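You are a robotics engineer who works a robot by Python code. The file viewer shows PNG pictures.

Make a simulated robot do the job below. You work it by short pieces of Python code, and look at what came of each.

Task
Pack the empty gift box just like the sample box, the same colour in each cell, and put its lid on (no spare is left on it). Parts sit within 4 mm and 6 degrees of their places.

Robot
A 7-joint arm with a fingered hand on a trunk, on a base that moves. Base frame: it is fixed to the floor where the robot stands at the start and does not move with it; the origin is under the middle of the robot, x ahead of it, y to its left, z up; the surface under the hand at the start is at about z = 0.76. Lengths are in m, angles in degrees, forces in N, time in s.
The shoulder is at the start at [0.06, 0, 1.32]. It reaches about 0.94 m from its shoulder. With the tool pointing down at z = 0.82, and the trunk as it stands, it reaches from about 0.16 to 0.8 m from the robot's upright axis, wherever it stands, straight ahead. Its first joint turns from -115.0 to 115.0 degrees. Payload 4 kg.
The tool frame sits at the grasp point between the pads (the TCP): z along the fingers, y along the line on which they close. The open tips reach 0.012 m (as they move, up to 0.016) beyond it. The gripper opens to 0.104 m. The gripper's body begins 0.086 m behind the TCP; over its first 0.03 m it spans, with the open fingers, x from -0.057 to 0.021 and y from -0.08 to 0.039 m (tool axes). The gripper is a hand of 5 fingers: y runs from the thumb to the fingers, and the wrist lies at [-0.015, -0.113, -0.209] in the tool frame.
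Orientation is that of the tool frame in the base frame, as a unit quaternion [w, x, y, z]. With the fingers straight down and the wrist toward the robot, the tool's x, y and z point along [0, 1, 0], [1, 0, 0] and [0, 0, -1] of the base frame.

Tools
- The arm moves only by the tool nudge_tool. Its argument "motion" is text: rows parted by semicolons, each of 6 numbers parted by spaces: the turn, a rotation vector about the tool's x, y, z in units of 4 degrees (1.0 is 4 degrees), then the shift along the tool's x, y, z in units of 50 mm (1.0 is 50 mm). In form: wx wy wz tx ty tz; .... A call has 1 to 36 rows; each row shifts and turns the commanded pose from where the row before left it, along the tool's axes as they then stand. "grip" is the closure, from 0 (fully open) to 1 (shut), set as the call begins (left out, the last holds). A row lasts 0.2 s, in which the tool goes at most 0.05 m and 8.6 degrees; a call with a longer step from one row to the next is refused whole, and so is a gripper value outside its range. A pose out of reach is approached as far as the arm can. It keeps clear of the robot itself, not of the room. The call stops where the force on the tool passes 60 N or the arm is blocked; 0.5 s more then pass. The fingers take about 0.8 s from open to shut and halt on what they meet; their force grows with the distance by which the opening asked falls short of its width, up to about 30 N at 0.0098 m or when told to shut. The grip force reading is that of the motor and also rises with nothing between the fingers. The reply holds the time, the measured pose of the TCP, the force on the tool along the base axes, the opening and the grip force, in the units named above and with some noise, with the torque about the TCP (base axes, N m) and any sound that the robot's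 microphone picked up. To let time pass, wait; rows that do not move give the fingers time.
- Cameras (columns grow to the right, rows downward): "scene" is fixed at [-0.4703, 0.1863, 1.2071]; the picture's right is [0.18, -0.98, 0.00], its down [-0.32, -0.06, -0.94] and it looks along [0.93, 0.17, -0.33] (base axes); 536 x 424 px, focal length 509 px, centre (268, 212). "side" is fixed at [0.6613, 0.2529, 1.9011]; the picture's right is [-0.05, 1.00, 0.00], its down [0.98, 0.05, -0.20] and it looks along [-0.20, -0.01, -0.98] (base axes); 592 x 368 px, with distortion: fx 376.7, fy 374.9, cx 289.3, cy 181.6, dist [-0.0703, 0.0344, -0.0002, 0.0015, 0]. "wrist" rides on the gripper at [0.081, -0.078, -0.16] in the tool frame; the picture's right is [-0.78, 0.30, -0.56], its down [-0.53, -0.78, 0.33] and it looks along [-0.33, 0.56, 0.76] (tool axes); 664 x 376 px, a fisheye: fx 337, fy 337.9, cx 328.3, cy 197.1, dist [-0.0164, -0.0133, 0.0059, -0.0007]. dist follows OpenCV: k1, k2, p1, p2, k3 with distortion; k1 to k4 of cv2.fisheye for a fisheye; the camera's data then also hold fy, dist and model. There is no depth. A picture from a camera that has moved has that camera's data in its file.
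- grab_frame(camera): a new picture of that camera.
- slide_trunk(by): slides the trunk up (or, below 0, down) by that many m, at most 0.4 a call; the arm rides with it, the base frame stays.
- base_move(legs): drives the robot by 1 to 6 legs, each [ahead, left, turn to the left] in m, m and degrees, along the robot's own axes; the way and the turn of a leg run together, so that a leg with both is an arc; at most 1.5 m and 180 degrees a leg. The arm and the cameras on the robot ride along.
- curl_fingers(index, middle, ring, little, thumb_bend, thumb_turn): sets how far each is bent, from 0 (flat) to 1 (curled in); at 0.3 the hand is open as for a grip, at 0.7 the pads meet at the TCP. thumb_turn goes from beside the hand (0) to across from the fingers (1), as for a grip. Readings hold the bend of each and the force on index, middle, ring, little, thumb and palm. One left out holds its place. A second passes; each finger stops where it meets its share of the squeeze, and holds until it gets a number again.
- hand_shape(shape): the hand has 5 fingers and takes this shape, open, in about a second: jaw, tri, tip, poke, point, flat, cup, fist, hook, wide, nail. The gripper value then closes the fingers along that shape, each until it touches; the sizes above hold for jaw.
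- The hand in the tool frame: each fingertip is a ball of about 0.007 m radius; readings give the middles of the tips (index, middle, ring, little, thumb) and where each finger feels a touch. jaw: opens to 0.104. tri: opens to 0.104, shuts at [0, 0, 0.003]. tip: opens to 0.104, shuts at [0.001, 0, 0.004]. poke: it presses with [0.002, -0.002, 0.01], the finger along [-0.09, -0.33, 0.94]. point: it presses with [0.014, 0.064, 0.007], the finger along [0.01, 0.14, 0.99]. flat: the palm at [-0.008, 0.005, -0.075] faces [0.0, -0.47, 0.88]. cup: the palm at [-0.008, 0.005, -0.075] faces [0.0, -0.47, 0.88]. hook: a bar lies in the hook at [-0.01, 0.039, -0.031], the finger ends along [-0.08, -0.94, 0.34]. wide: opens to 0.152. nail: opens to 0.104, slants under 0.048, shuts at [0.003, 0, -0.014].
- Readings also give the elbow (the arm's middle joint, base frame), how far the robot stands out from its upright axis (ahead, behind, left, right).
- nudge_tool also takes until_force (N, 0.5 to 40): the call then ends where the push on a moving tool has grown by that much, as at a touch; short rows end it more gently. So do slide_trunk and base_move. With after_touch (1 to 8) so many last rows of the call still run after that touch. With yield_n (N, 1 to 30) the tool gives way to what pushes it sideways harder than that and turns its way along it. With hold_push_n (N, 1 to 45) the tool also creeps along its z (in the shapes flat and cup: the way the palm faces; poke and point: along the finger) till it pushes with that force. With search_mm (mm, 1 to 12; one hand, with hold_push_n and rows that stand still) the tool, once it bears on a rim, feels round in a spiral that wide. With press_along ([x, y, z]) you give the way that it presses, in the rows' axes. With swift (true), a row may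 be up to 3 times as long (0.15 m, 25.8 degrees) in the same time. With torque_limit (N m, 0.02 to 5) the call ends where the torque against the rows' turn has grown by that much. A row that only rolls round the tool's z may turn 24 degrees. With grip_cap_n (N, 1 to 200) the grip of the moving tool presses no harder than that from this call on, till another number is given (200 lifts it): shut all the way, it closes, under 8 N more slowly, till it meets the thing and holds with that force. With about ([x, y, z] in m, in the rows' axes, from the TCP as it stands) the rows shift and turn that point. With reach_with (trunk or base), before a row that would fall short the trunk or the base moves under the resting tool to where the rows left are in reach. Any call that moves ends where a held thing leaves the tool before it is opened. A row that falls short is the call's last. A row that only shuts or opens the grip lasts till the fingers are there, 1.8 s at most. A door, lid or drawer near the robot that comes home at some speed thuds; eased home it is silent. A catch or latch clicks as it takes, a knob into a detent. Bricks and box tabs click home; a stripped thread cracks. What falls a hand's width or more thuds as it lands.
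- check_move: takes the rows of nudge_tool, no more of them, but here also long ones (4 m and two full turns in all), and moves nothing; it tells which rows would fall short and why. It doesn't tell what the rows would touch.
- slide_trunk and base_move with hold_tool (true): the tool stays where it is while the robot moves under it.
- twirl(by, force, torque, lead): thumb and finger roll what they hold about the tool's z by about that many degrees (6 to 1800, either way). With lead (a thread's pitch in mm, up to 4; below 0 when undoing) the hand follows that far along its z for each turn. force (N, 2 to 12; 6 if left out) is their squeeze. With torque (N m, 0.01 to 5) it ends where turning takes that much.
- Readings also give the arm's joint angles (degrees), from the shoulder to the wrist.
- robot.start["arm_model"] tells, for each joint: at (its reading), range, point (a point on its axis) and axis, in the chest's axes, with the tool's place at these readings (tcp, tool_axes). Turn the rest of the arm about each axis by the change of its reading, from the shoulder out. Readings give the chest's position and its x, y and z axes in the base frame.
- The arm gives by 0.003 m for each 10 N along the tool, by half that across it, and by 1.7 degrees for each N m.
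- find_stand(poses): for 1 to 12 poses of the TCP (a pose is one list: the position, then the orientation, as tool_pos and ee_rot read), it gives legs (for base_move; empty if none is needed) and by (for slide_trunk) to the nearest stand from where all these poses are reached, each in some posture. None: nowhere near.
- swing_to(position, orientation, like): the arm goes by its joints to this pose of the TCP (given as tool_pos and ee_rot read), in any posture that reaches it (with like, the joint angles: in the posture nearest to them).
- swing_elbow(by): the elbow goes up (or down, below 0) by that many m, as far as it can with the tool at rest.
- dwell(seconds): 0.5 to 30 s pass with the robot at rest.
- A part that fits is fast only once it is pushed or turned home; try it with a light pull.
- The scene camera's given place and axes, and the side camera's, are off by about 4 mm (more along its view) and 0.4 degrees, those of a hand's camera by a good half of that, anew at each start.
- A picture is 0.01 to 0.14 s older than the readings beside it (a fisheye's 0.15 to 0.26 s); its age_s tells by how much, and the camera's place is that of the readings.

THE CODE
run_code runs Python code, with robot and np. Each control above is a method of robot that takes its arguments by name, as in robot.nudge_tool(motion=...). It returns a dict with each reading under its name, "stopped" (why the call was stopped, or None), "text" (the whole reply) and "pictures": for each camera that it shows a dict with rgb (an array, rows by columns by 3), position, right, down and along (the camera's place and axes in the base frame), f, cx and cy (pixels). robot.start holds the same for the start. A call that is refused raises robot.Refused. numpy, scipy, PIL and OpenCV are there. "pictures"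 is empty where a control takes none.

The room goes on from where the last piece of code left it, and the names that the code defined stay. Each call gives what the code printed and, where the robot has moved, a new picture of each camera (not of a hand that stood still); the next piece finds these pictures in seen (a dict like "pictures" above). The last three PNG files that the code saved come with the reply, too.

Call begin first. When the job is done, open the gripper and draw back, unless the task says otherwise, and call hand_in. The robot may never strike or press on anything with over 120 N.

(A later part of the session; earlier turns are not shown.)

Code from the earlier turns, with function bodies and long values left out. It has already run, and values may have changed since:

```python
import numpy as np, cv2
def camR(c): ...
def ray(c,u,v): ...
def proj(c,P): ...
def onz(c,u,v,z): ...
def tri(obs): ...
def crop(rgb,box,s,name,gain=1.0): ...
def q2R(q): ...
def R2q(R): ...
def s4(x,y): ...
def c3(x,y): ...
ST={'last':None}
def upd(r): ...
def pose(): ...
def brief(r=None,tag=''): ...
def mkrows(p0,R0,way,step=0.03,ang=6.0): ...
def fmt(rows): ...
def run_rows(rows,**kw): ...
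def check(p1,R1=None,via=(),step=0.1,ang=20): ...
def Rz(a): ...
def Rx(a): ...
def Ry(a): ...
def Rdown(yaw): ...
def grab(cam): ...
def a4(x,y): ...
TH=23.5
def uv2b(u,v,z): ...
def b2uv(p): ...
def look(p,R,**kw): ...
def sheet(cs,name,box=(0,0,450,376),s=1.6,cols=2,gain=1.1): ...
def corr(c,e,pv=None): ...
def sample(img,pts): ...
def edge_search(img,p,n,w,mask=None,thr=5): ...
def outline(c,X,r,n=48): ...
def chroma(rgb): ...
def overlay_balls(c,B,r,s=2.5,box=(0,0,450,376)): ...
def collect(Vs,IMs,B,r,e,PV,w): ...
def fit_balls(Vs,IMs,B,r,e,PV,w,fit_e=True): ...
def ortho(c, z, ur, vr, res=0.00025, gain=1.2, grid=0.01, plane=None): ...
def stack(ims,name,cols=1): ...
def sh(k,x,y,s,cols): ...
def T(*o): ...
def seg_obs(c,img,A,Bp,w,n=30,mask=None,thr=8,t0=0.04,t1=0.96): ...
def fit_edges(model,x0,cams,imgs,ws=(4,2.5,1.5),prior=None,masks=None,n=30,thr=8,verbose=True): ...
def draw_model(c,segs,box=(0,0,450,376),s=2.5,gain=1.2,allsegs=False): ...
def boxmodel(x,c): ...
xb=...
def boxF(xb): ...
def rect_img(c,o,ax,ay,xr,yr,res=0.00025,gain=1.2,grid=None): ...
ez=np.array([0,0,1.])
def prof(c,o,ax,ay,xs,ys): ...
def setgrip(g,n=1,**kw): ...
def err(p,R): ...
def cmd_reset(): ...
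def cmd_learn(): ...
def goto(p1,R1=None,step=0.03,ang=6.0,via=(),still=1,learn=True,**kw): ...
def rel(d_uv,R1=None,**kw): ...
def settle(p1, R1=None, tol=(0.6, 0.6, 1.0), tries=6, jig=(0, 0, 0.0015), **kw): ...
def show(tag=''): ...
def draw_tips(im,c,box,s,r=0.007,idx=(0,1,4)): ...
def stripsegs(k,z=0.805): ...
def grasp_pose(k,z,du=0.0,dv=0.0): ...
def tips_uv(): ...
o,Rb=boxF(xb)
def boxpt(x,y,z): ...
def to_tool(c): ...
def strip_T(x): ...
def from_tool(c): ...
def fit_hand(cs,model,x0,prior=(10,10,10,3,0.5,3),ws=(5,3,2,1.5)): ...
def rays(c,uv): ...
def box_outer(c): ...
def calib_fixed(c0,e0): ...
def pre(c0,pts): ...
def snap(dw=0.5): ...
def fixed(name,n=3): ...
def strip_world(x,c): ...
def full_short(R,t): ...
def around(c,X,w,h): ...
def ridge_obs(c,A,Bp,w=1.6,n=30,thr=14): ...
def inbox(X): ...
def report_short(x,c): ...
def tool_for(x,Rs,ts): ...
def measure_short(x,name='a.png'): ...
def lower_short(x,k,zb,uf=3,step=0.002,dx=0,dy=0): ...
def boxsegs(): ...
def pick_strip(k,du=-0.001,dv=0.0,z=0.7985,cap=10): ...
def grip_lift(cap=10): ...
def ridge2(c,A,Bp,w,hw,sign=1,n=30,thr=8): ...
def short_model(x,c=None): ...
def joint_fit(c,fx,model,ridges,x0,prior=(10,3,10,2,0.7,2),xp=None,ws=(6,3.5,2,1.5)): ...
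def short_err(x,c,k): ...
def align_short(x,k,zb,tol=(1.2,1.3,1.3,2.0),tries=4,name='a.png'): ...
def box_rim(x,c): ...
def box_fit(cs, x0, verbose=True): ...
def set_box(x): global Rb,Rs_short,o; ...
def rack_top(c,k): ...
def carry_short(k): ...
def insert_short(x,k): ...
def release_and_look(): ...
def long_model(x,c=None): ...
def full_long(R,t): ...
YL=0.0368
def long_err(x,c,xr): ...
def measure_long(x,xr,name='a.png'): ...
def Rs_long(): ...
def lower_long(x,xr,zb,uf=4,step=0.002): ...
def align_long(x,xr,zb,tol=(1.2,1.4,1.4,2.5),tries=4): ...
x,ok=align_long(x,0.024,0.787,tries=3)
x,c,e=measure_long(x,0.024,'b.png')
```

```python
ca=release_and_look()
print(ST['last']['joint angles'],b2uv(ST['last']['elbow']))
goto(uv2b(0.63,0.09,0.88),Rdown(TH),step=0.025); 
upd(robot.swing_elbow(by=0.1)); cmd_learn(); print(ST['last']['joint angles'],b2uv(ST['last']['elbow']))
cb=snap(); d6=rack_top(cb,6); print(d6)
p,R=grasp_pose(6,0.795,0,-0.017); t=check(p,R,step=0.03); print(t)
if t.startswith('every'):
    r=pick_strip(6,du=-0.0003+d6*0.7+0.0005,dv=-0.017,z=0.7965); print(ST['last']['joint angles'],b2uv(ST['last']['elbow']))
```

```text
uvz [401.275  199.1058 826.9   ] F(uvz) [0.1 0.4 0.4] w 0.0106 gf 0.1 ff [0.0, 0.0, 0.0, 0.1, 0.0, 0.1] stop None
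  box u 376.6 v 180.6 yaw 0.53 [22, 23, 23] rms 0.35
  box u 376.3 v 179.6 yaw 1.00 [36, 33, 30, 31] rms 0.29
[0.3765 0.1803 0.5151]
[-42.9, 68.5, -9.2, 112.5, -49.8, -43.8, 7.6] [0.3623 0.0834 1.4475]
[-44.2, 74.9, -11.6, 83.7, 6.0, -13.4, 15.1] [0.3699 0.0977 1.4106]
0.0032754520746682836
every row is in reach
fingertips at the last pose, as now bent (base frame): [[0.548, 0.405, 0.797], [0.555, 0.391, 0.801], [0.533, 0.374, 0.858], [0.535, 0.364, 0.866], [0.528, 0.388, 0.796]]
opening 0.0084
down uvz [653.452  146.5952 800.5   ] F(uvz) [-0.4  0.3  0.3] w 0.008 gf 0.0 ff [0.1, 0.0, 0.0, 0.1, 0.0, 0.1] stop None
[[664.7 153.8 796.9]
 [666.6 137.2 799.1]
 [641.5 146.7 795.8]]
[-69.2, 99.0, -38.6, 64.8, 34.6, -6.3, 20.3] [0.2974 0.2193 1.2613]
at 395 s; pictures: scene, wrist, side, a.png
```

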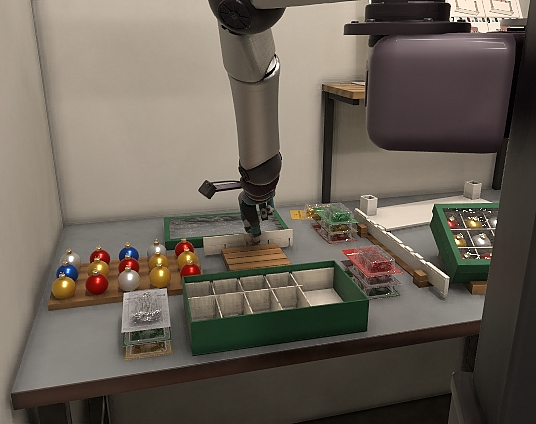

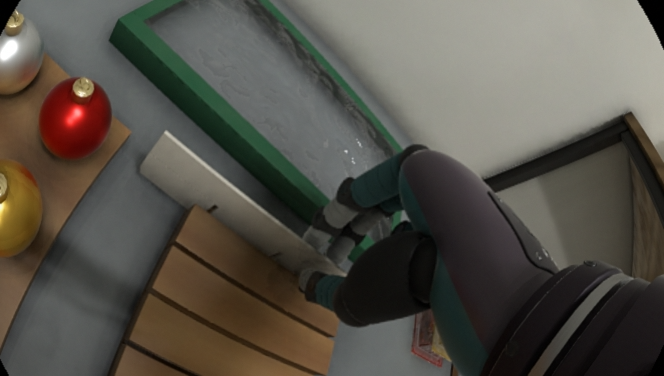

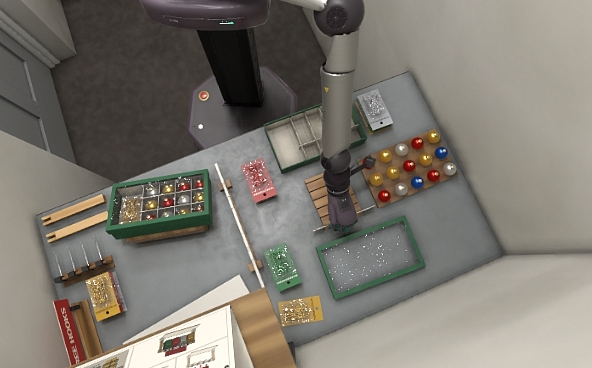

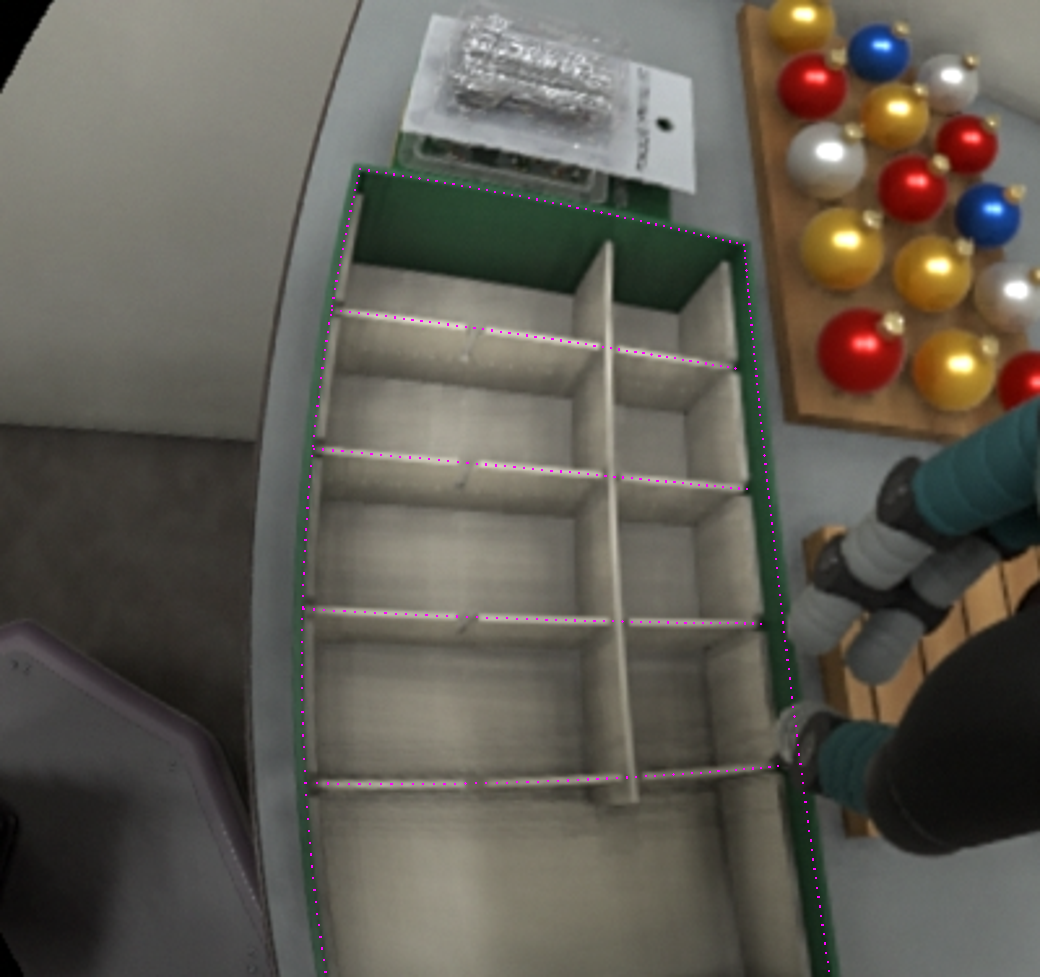

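```python
set_box([0.3765,0.1798,0.6])
r=grip_lift(14)
if not r['stopped']:
    upd(robot.swing_elbow(by=0.15)); cmd_learn(); print(ST['last']['joint angles'],b2uv(ST['last']['elbow']))
    x=np.array([-2.5,0,2.0,17,0.5,-2.5])
    p,R=tool_for(x,Rs_long(),boxpt(-0.024,YL,0.887)); goto(p,R,step=0.012,ang=3); show(); print(ST['last']['joint angles'],b2uv(ST['last']['elbow']))
    upd(robot.swing_elbow(by=0.15)); cmd_learn(); print(ST['last']['joint angles'],b2uv(ST['last']['elbow']))
    x,c,e=measure_long(x,-0.024); x,c,e=measure_long(x,-0.024); box_fit([c],xb)
```

```text
grip uvz [652.8738 146.5195 800.3   ] F(uvz) [-0.8 -0.1 -0.1] w 0.0 gf 14.1 ff [8.4, 5.1, 0.0, 0.0, 15.6, 0.0] stop None
    touch: [[0.01, 0.0009, 0.0032], [-0.0096, 0.0016, 0.0019], -, -, [0.0004, -0.0004, 0.004]]
[[658.7 154.8 795.1]
 [659.3 137.7 799.6]
 [647.4 145.5 796.6]]
lift uvz [653.9663 147.0258 827.4   ] F(uvz) [-0.5  1.1  0.3] w 0.0 gf 14.6 ff [7.5, 6.4, 0.0, 0.0, 13.8, 0.0] stop None
    touch: [[0.0095, 0.0009, 0.003], [-0.009, 0.0021, 0.003], -, -, [0.0, -0.0017, 0.0043]]
[-54.2, 79.4, -12.2, 75.7, 58.8, -19.4, -34.6] [0.35   0.1516 1.3814]
 uvz [353.1766 199.0831 882.    ] F(uvz) [ 0.8  0.4 -0.6] w 0.0 gf 14.1 ff [8.0, 6.1, 0.0, 0.1, 14.2, 0.0] stop None
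    touch: [[0.0089, 0.001, 0.0034], [-0.0107, 0.0024, 0.0033], -, -, [0.0015, -0.001, 0.0031]]
[-71.7, 71.5, 6.3, 115.8, 57.1, -51.5, -10.7] [0.2757 0.223  1.4275]
[-71.6, 71.5, 6.2, 115.7, 57.1, -51.4, -10.7] [0.2764 0.2232 1.4288]
  fit [-1.08 -0.15 -1.79 15.49 -0.5  -3.75] n [41, 21, 21, 12, 8, 7] [('scene', 29), ('scene', 19), ('side', 21), ('side', 22)] rms 0.19
  left slot [-28.1  87.3 848.5] right slot [-19.1 -56.5 849.1] top mid [-23.9  34.6 888.7]
  fit [-1.15 -0.11 -1.8  15.48 -0.62 -3.86] n [41, 21, 20, 13, 8, 8] [('scene', 29), ('scene', 20), ('side', 21), ('side', 20)] rms 0.19
  left slot [-28.2  87.3 848.7] right slot [-19.2 -56.4 849.2] top mid [-24.   34.6 888.9]
  box u 377.5 v 179.9 yaw 0.30 [7, 11, 8, 9] rms 0.32
at 409 s; pictures: scene, wrist, side, a.png
```

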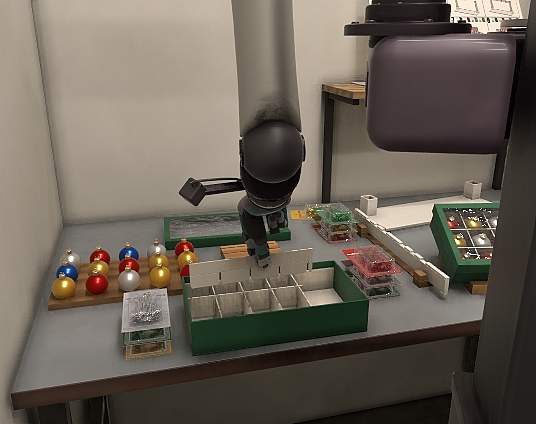

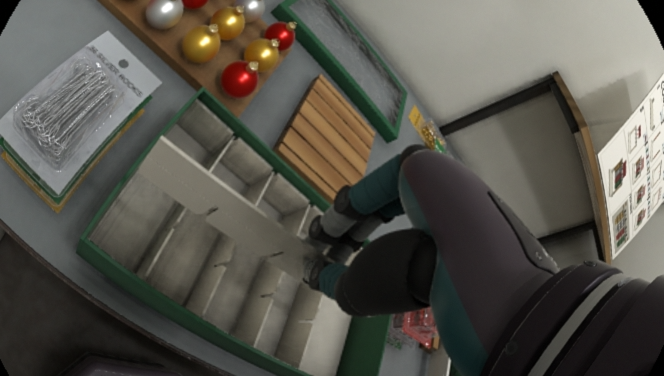

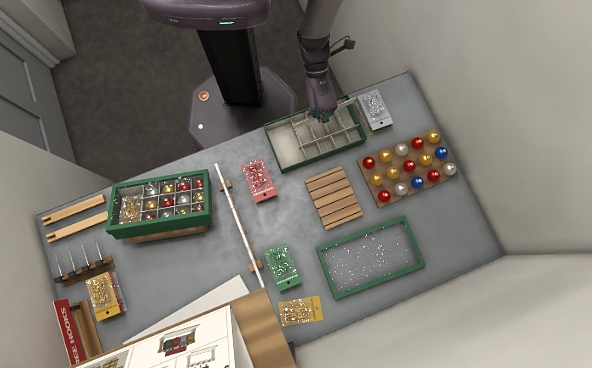

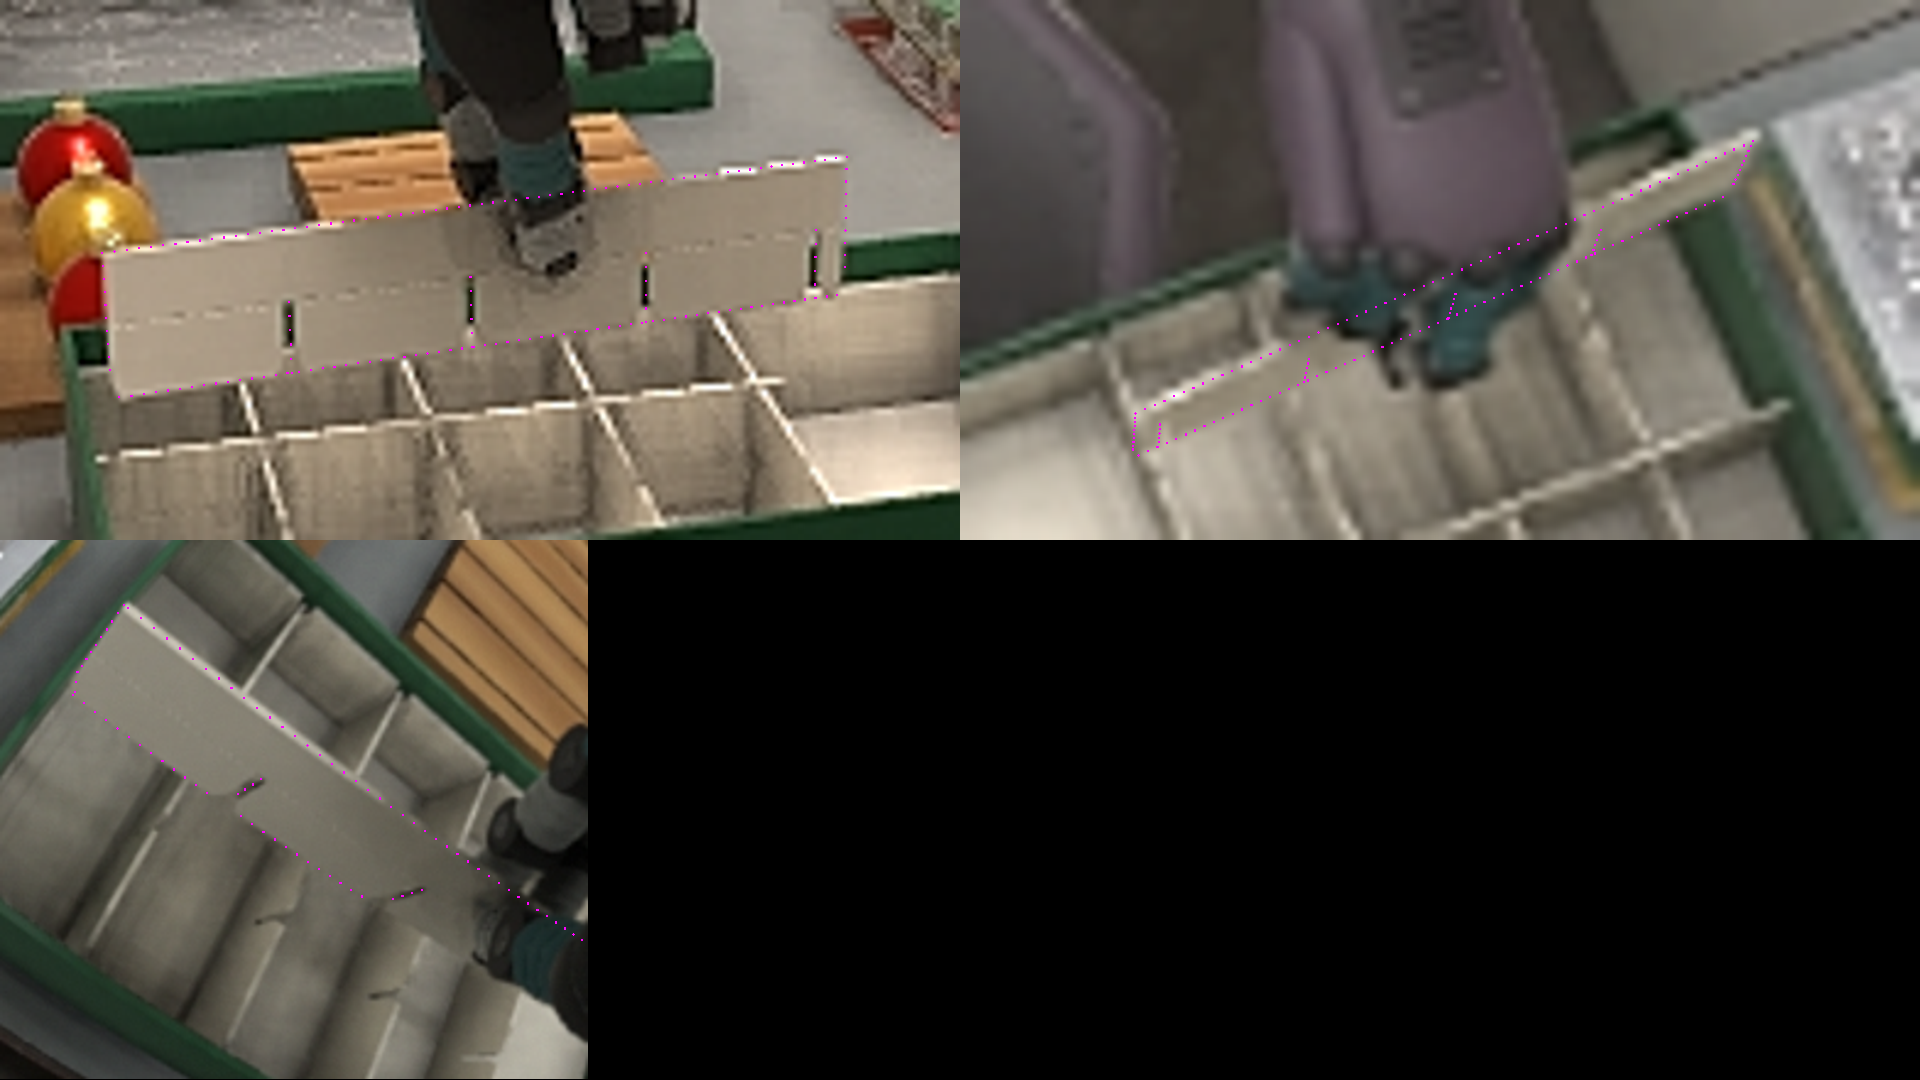

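```python
set_box([0.3768,0.1798,0.55]); YL=0.0365
x,ok=align_long(x,-0.024,0.822,tol=(1.3,2.5,2.5,3))
if ok: x,ok=align_long(x,-0.024,0.806)
if ok: x,ok=align_long(x,-0.024,0.787)
print(ok)
if ok:
    r=lower_long(x,-0.024,0.775); x2,c,e=measure_long(x,-0.024,'a.png'); print(x2-x); x=x2
```

```text
zb 0.822 uvz [351.6775 201.1525 857.5   ] F(uvz) [-0.4  0.3 -0.6] w 0.0 gf 14.2 ff [8.5, 5.2, 0.0, 0.0, 13.6, 0.0] stop None
    touch: [[0.0082, -0.0007, 0.0046], [-0.0101, 0.0016, 0.0039], -, -, [0.0012, -0.0005, 0.0038]]
  fit [-1.1  -1.23 -4.01 15.14 -0.99 -3.32] n [45, 7, 23, 19, 8, 7] [('scene', 30), ('scene', 23), ('side', 20), ('side', 18)] rms 0.15
  left slot [-27.8  88.  821.6] right slot [-21.6 -55.9 824.7] top mid [-25.4  35.9 862.8]
zb 0.822 uvz [352.0283 200.4547 856.5   ] F(uvz) [-0.6 -0.1 -0.2] w 0.0 gf 14.1 ff [8.1, 5.1, 0.0, 0.0, 13.2, 0.1] stop None
    touch: [[0.0081, -0.0004, 0.0038], [-0.0091, 0.0025, 0.0034], -, -, [0.0006, -0.001, 0.0041]]
  fit [-0.84 -0.51 -5.24 15.46 -1.36 -3.3 ] n [46, 21, 21, 21, 7, 7] [('scene', 31), ('scene', 20), ('side', 17), ('side', 18)] rms 0.16
  left slot [-27.   89.3 823.5] right slot [-22.6 -54.6 821.4] top mid [-25.2  35.8 862.7]
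zb 0.822 uvz [352.132  200.1916 856.6   ] F(uvz) [ 0.5 -0.2  0.7] w 0.0 gf 14.1 ff [8.2, 5.1, 0.1, 0.0, 13.3, 0.1] stop None
    touch: [[0.0078, 0.0003, 0.0033], [-0.009, 0.0017, 0.002], -, -, [0.0003, -0.0018, 0.0045]]
  fit [-0.84 -0.61 -5.09 15.26 -1.26 -2.95] n [44, 12, 15, 19, 8, 8] [('scene', 30), ('scene', 21), ('side', 11), ('side', 15)] rms 0.17
  left slot [-24.1  88.9 822.4] right slot [-23.8 -55.1 822.3] top mid [-23.9  35.8 862.4]
zb 0.806 uvz [352.6543 199.6373 841.6   ] F(uvz) [-0.4 -0.2  0.6] w 0.0 gf 14.5 ff [9.1, 5.7, 0.0, 0.0, 14.9, 0.0] stop None
    touch: [[0.0106, -0.0013, 0.0032], [-0.0092, 0.0023, 0.0038], -, -, [0.0022, -0.0022, 0.0037]]
  fit [-2.32 -0.52 -4.26 14.52 -1.83 -3.3 ] n [44, 20, 24, 24, 8, 8] [('scene', 28), ('scene', 23), ('side', 18), ('side', 21)] rms 0.20
  left slot [-23.3  88.  806.7] right slot [-25.1 -56.  806.7] top mid [-24.9  35.  846.7]
zb 0.806 uvz [352.6623 201.1605 840.1   ] F(uvz) [ 0.1 -0.5 -0.3] w 0.0 gf 14.0 ff [8.4, 5.1, 0.1, 0.1, 13.4, 0.0] stop None
    touch: [[0.006, -0.0001, 0.0028], [-0.0099, 0.0022, 0.0027], -, -, [-0.0008, -0.0019, 0.0027]]
  fit [-2.61 -0.08 -3.65 15.15 -1.44 -4.21] n [39, 21, 20, 25, 8, 8] [('scene', 28), ('scene', 21), ('side', 10), ('side', 23)] rms 0.16
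  left slot [-22.9  90.1 807.8] right slot [-24.5 -53.9 806.3] top mid [-23.7  36.7 847.2]
zb 0.787 uvz [353.6671 199.9603 822.6   ] F(uvz) [-0.6 -0.3 -0.4] w 0.0 gf 14.4 ff [7.9, 6.2, 0.0, 0.1, 14.0, 0.0] stop None
    touch: [[0.0083, 0.0002, 0.0032], [-0.0102, 0.0016, 0.0033], -, -, [0.0008, -0.0009, 0.0045]]
  fit [-2.46  0.07 -4.27 16.74 -1.4  -3.34] n [39, 21, 24, 22, 3, 3] [('scene', 37), ('scene', 22), ('side', 9), ('side', 20)] rms 0.18
  left slot [-24.3  90.1 787.8] right slot [-23.  -53.9 787.4] top mid [-23.8  37.  827.7]
True
STOPPED: stopped in row 7: the force on the tool changed by as much as was asked; the commanded pose now lies on the row's line, as far along as the tool got
zb 0.775 uvz [353.372 198.78  812.2  ] F(uvz) [0.2 1.1 0.9] w 0.0 gf 14.0 ff [7.7, 6.2, 0.1, 0.0, 14.1, 0.0] stop stopped in row 7: the force on the tool changed by as much as was asked; the commanded pose now lies on the row's line, as far along as the tool got
    touch: [[0.0086, -0.0002, 0.0043], [-0.0102, 0.0016, 0.003], -, -, [0.0004, -0.0001, 0.0046]]
  fit [-3.4  -3.41 -3.98 16.56 -1.16 -2.28] n [43, 16, 7, 21, 0, 5] [('scene', 34), ('scene', 23), ('side', 8), ('side', 12)] rms 0.18
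  left slot [-23.2  86.1 773.8] right slot [-22.5 -57.6 782.7] top mid [-23.5  35.7 817. ]
[-0.935  -3.4876  0.2882 -0.1804  0.2468  1.0587]
at 426 s; pictures: scene, wrist, side, a.png
```

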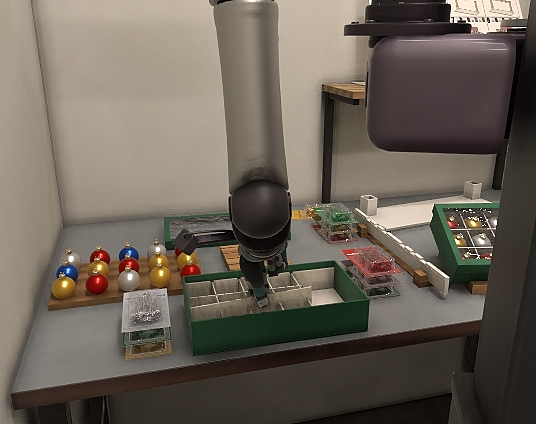

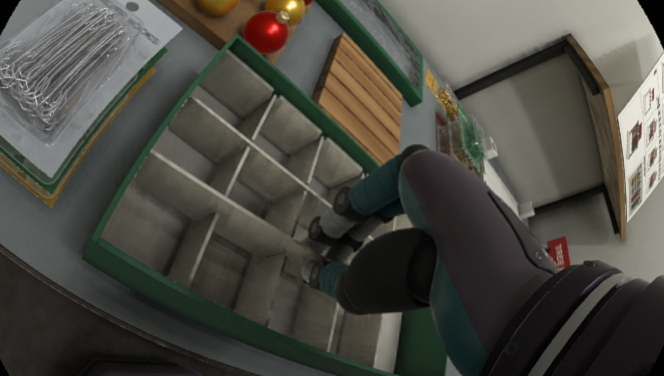

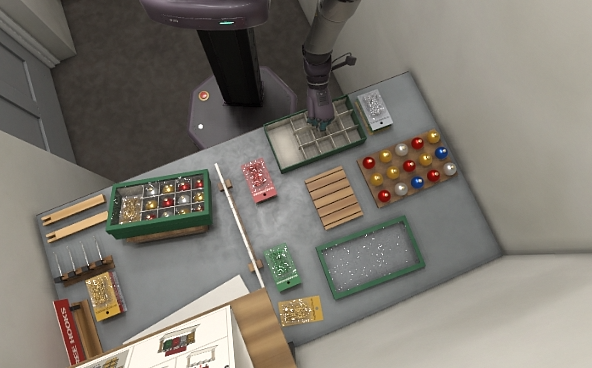

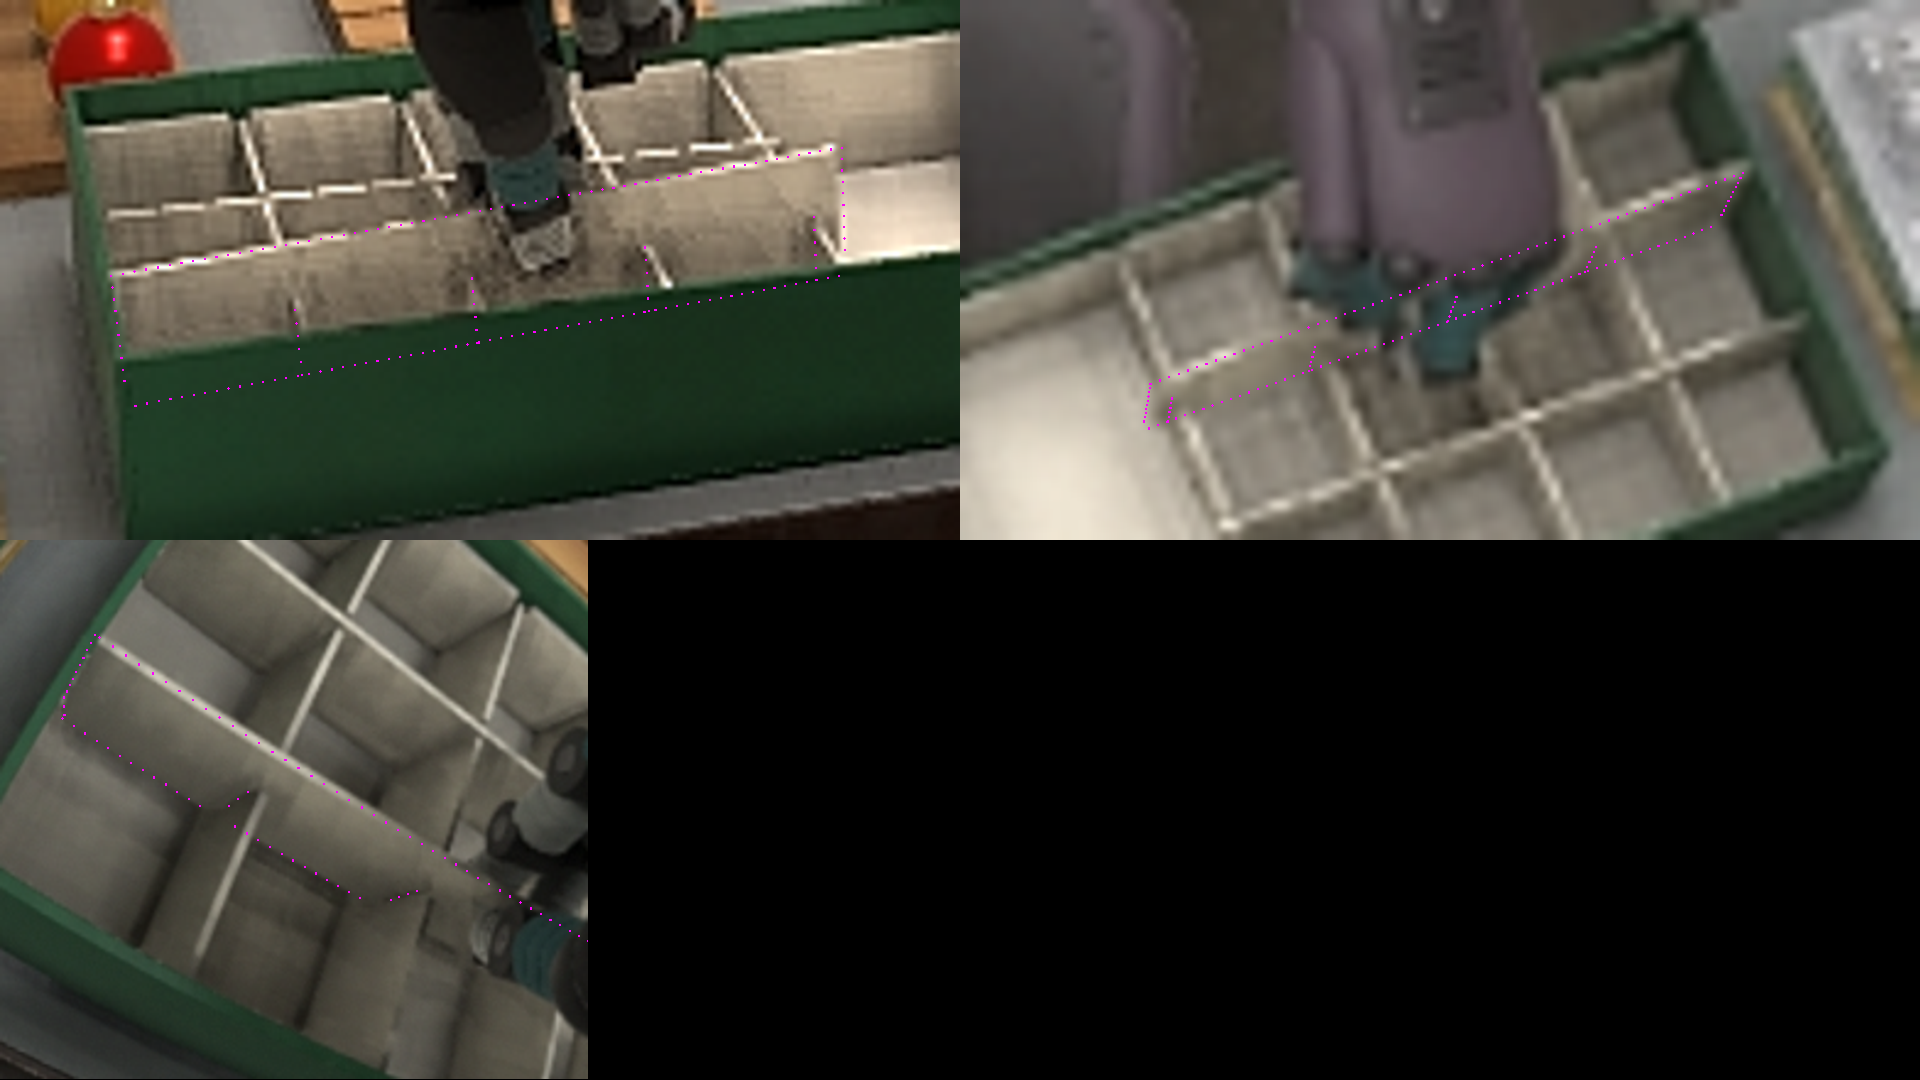

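```python
sc=fixed('scene'); box_fit([c],xb); box_fit([sc],xb)
r=lower_long(x,-0.024,0.7865,step=0.0015); x,c,e=measure_long(x,-0.024,'a.png')
sc=fixed('scene'); sd=fixed('side',6); box_fit([c],xb); box_fit([sc],xb)
def gridsegs(z=0.8025): return boxsegs()+[(boxpt(s*.024,-.0627,z),boxpt(s*.024,.1363,z),True) for s in (1,-1)]
stack([draw_model(c,gridsegs(),(60,20,460,376),2.4),rect_img(sd,o+ez*0.8265,-Rb[:,1],Rb[:,0],(-0.15,0.09),(-0.09,0.09),0.00025,grid=0.012)],'b.png',2)
```

```text
box u 377.5 v 179.8 yaw 0.41 [16, 9] rms 0.52
  box u 376.8 v 178.8 yaw 0.72 [23, 33, 32, 23] rms 0.29
zb 0.786 uvz [352.6743 200.9372 821.    ] F(uvz) [-0.5 -0.4 -1.5] w 0.0 gf 13.7 ff [7.7, 6.1, 0.0, 0.1, 13.7, 0.0] stop None
    touch: [[0.0077, 0.0006, 0.0033], [-0.0101, 0.0022, 0.0028], -, -, [0.0013, -0.0011, 0.0042]]
  fit [-4.07 -4.36 -3.33 16.72 -0.99 -1.66] n [46, 14, 6, 24, 0, 6] [('scene', 32), ('scene', 19), ('side', 5), ('side', 20)] rms 0.19
  left slot [-23.2  90.4 785.4] right slot [-24.5 -53.6 787.5] top mid [-24.2  38.  826.1]
  box u 377.9 v 179.8 yaw -0.08 [11, 6] rms 0.24
  box u 379.7 v 178.5 yaw 0.25 [10, 31, 28] rms 0.43
at 429 s; pictures: scene, wrist, side, a.png, b.png
```

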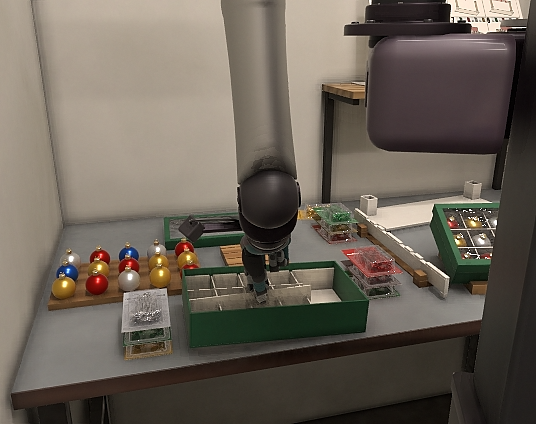

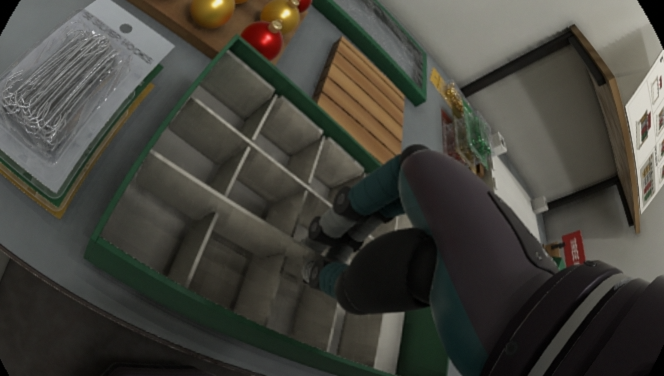

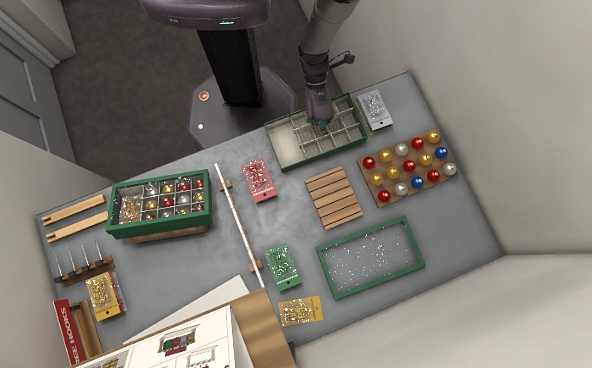

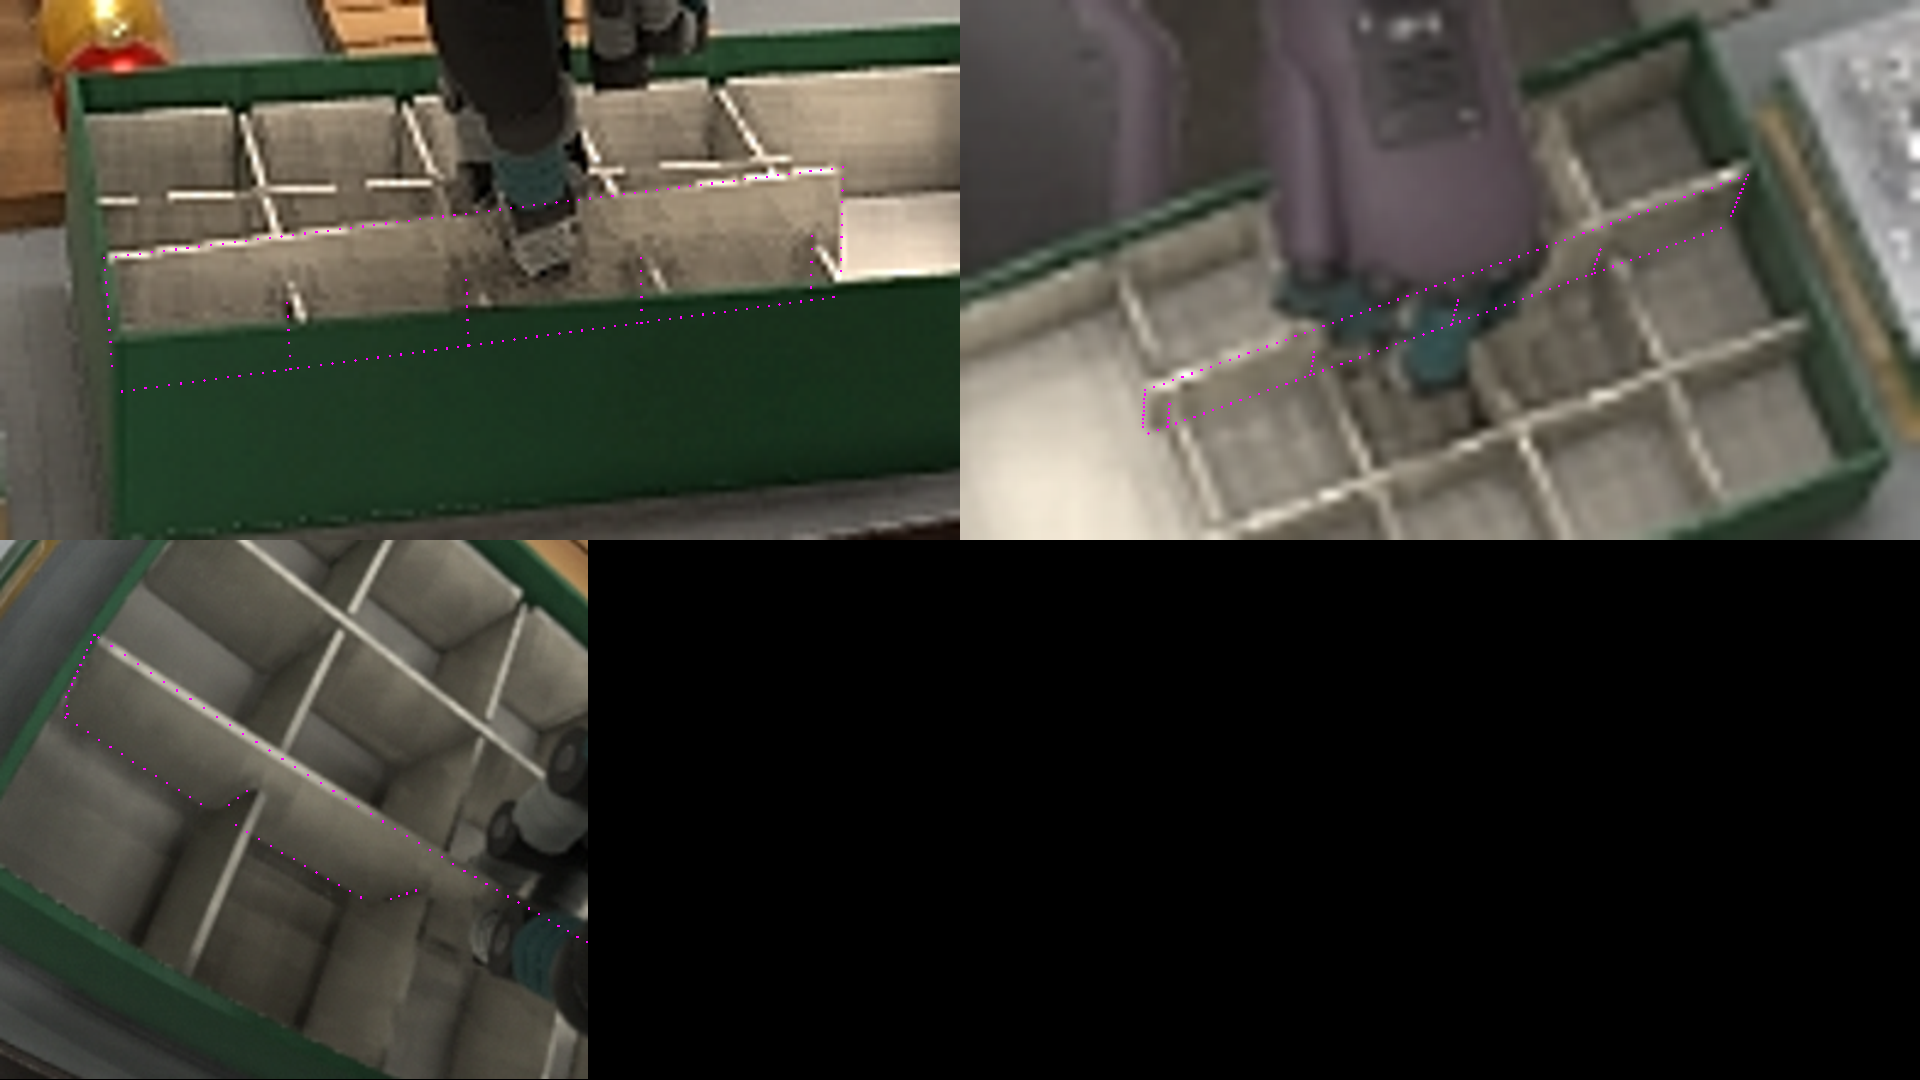

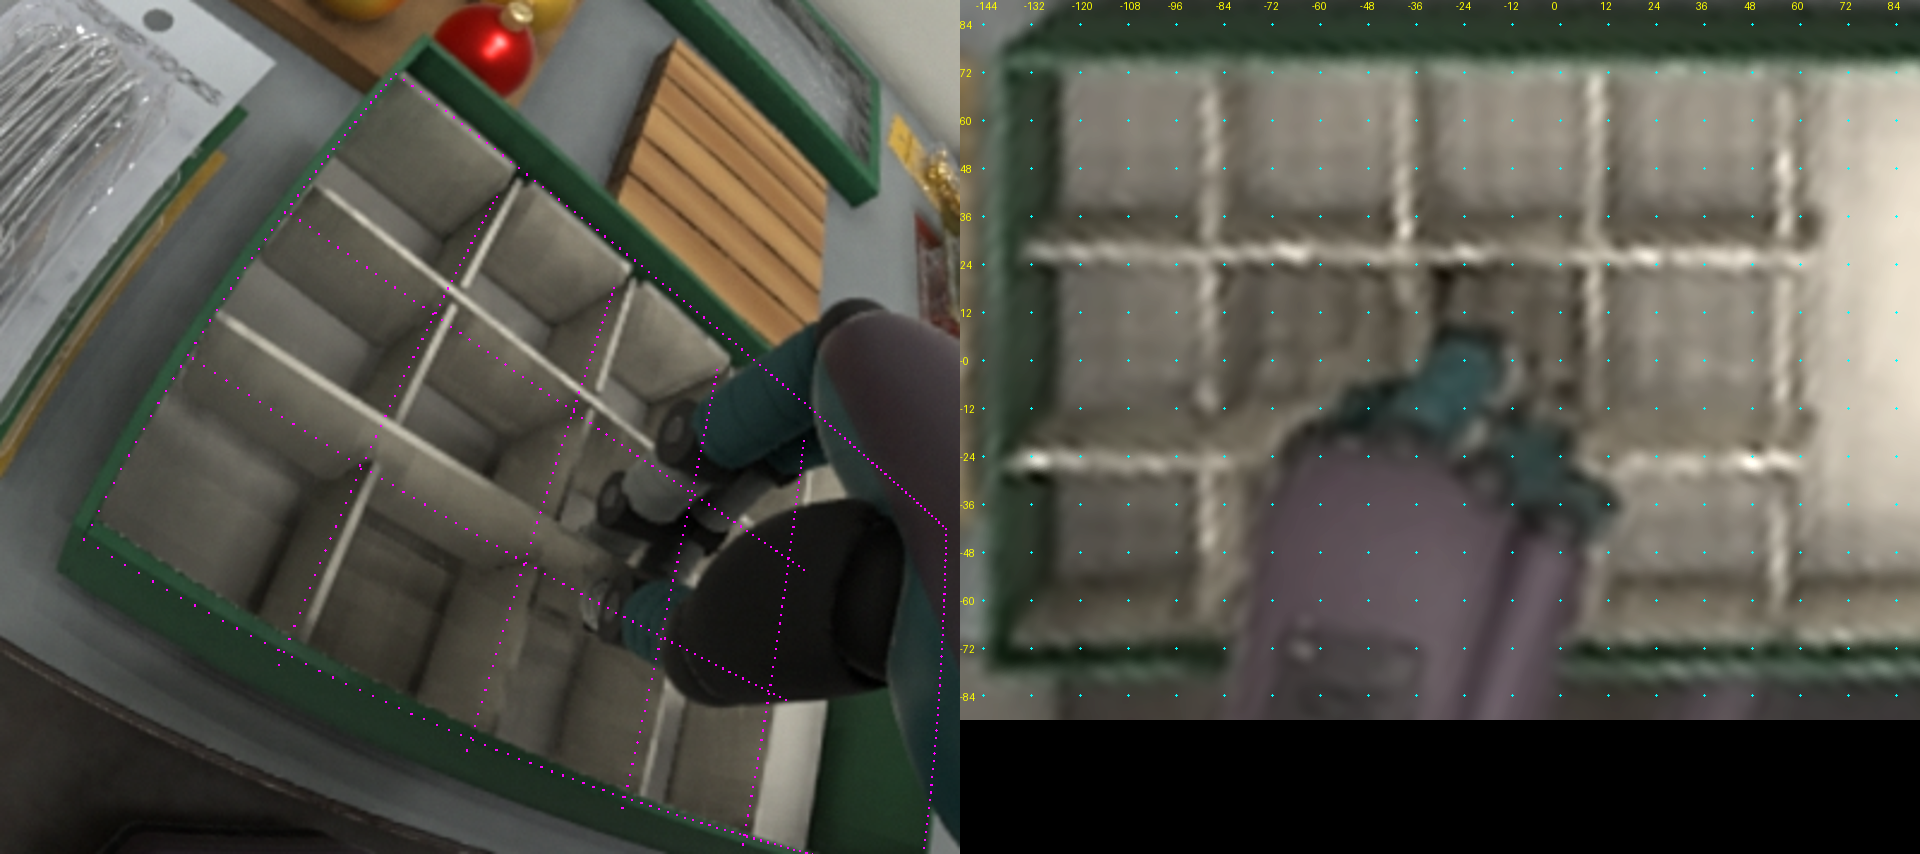

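```python
Rtilt=Rs_long()@Ry(-3.4)   # left end down, as it was wedged
p,R=tool_for(x,Rtilt,boxpt(-0.0235,0.0365,0.8172)); r=goto(p,R,step=0.001,ang=0.4,until_force=4,still=2); show()
x,c,e=measure_long(x,-0.024,'a.png'); sc=fixed('scene'); box_fit([c],xb); box_fit([sc],xb)
draw_model(c,gridsegs(),(60,20,460,376),2.6).save('b.png')
```

```text
uvz [353.7508 200.9052 811.8   ] F(uvz) [ 0.   0.3 -0.1] w 0.0 gf 14.0 ff [8.1, 5.7, 0.0, 0.1, 13.5, 0.1] stop None
    touch: [[0.0071, 0.0006, 0.004], [-0.009, 0.0014, 0.0042], -, -, [0.001, -0.0016, 0.0024]]
  fit [-4.67 -4.62 -3.38 17.13 -0.93 -1.72] n [46, 14, 9, 23, 0, 4] [('scene', 36), ('scene', 21), ('side', 13), ('side', 14)] rms 0.20
  left slot [-22.9  88.6 773.7] right slot [-23.1 -55.1 782.6] top mid [-23.5  38.2 816.9]
  box u 377.1 v 179.1 yaw -0.03 [17, 10, 6] rms 0.28
  box u 376.5 v 180.3 yaw 0.51 [24, 31, 35, 24] rms 0.31
at 432 s; pictures: scene, wrist, side, a.png, b.png
```

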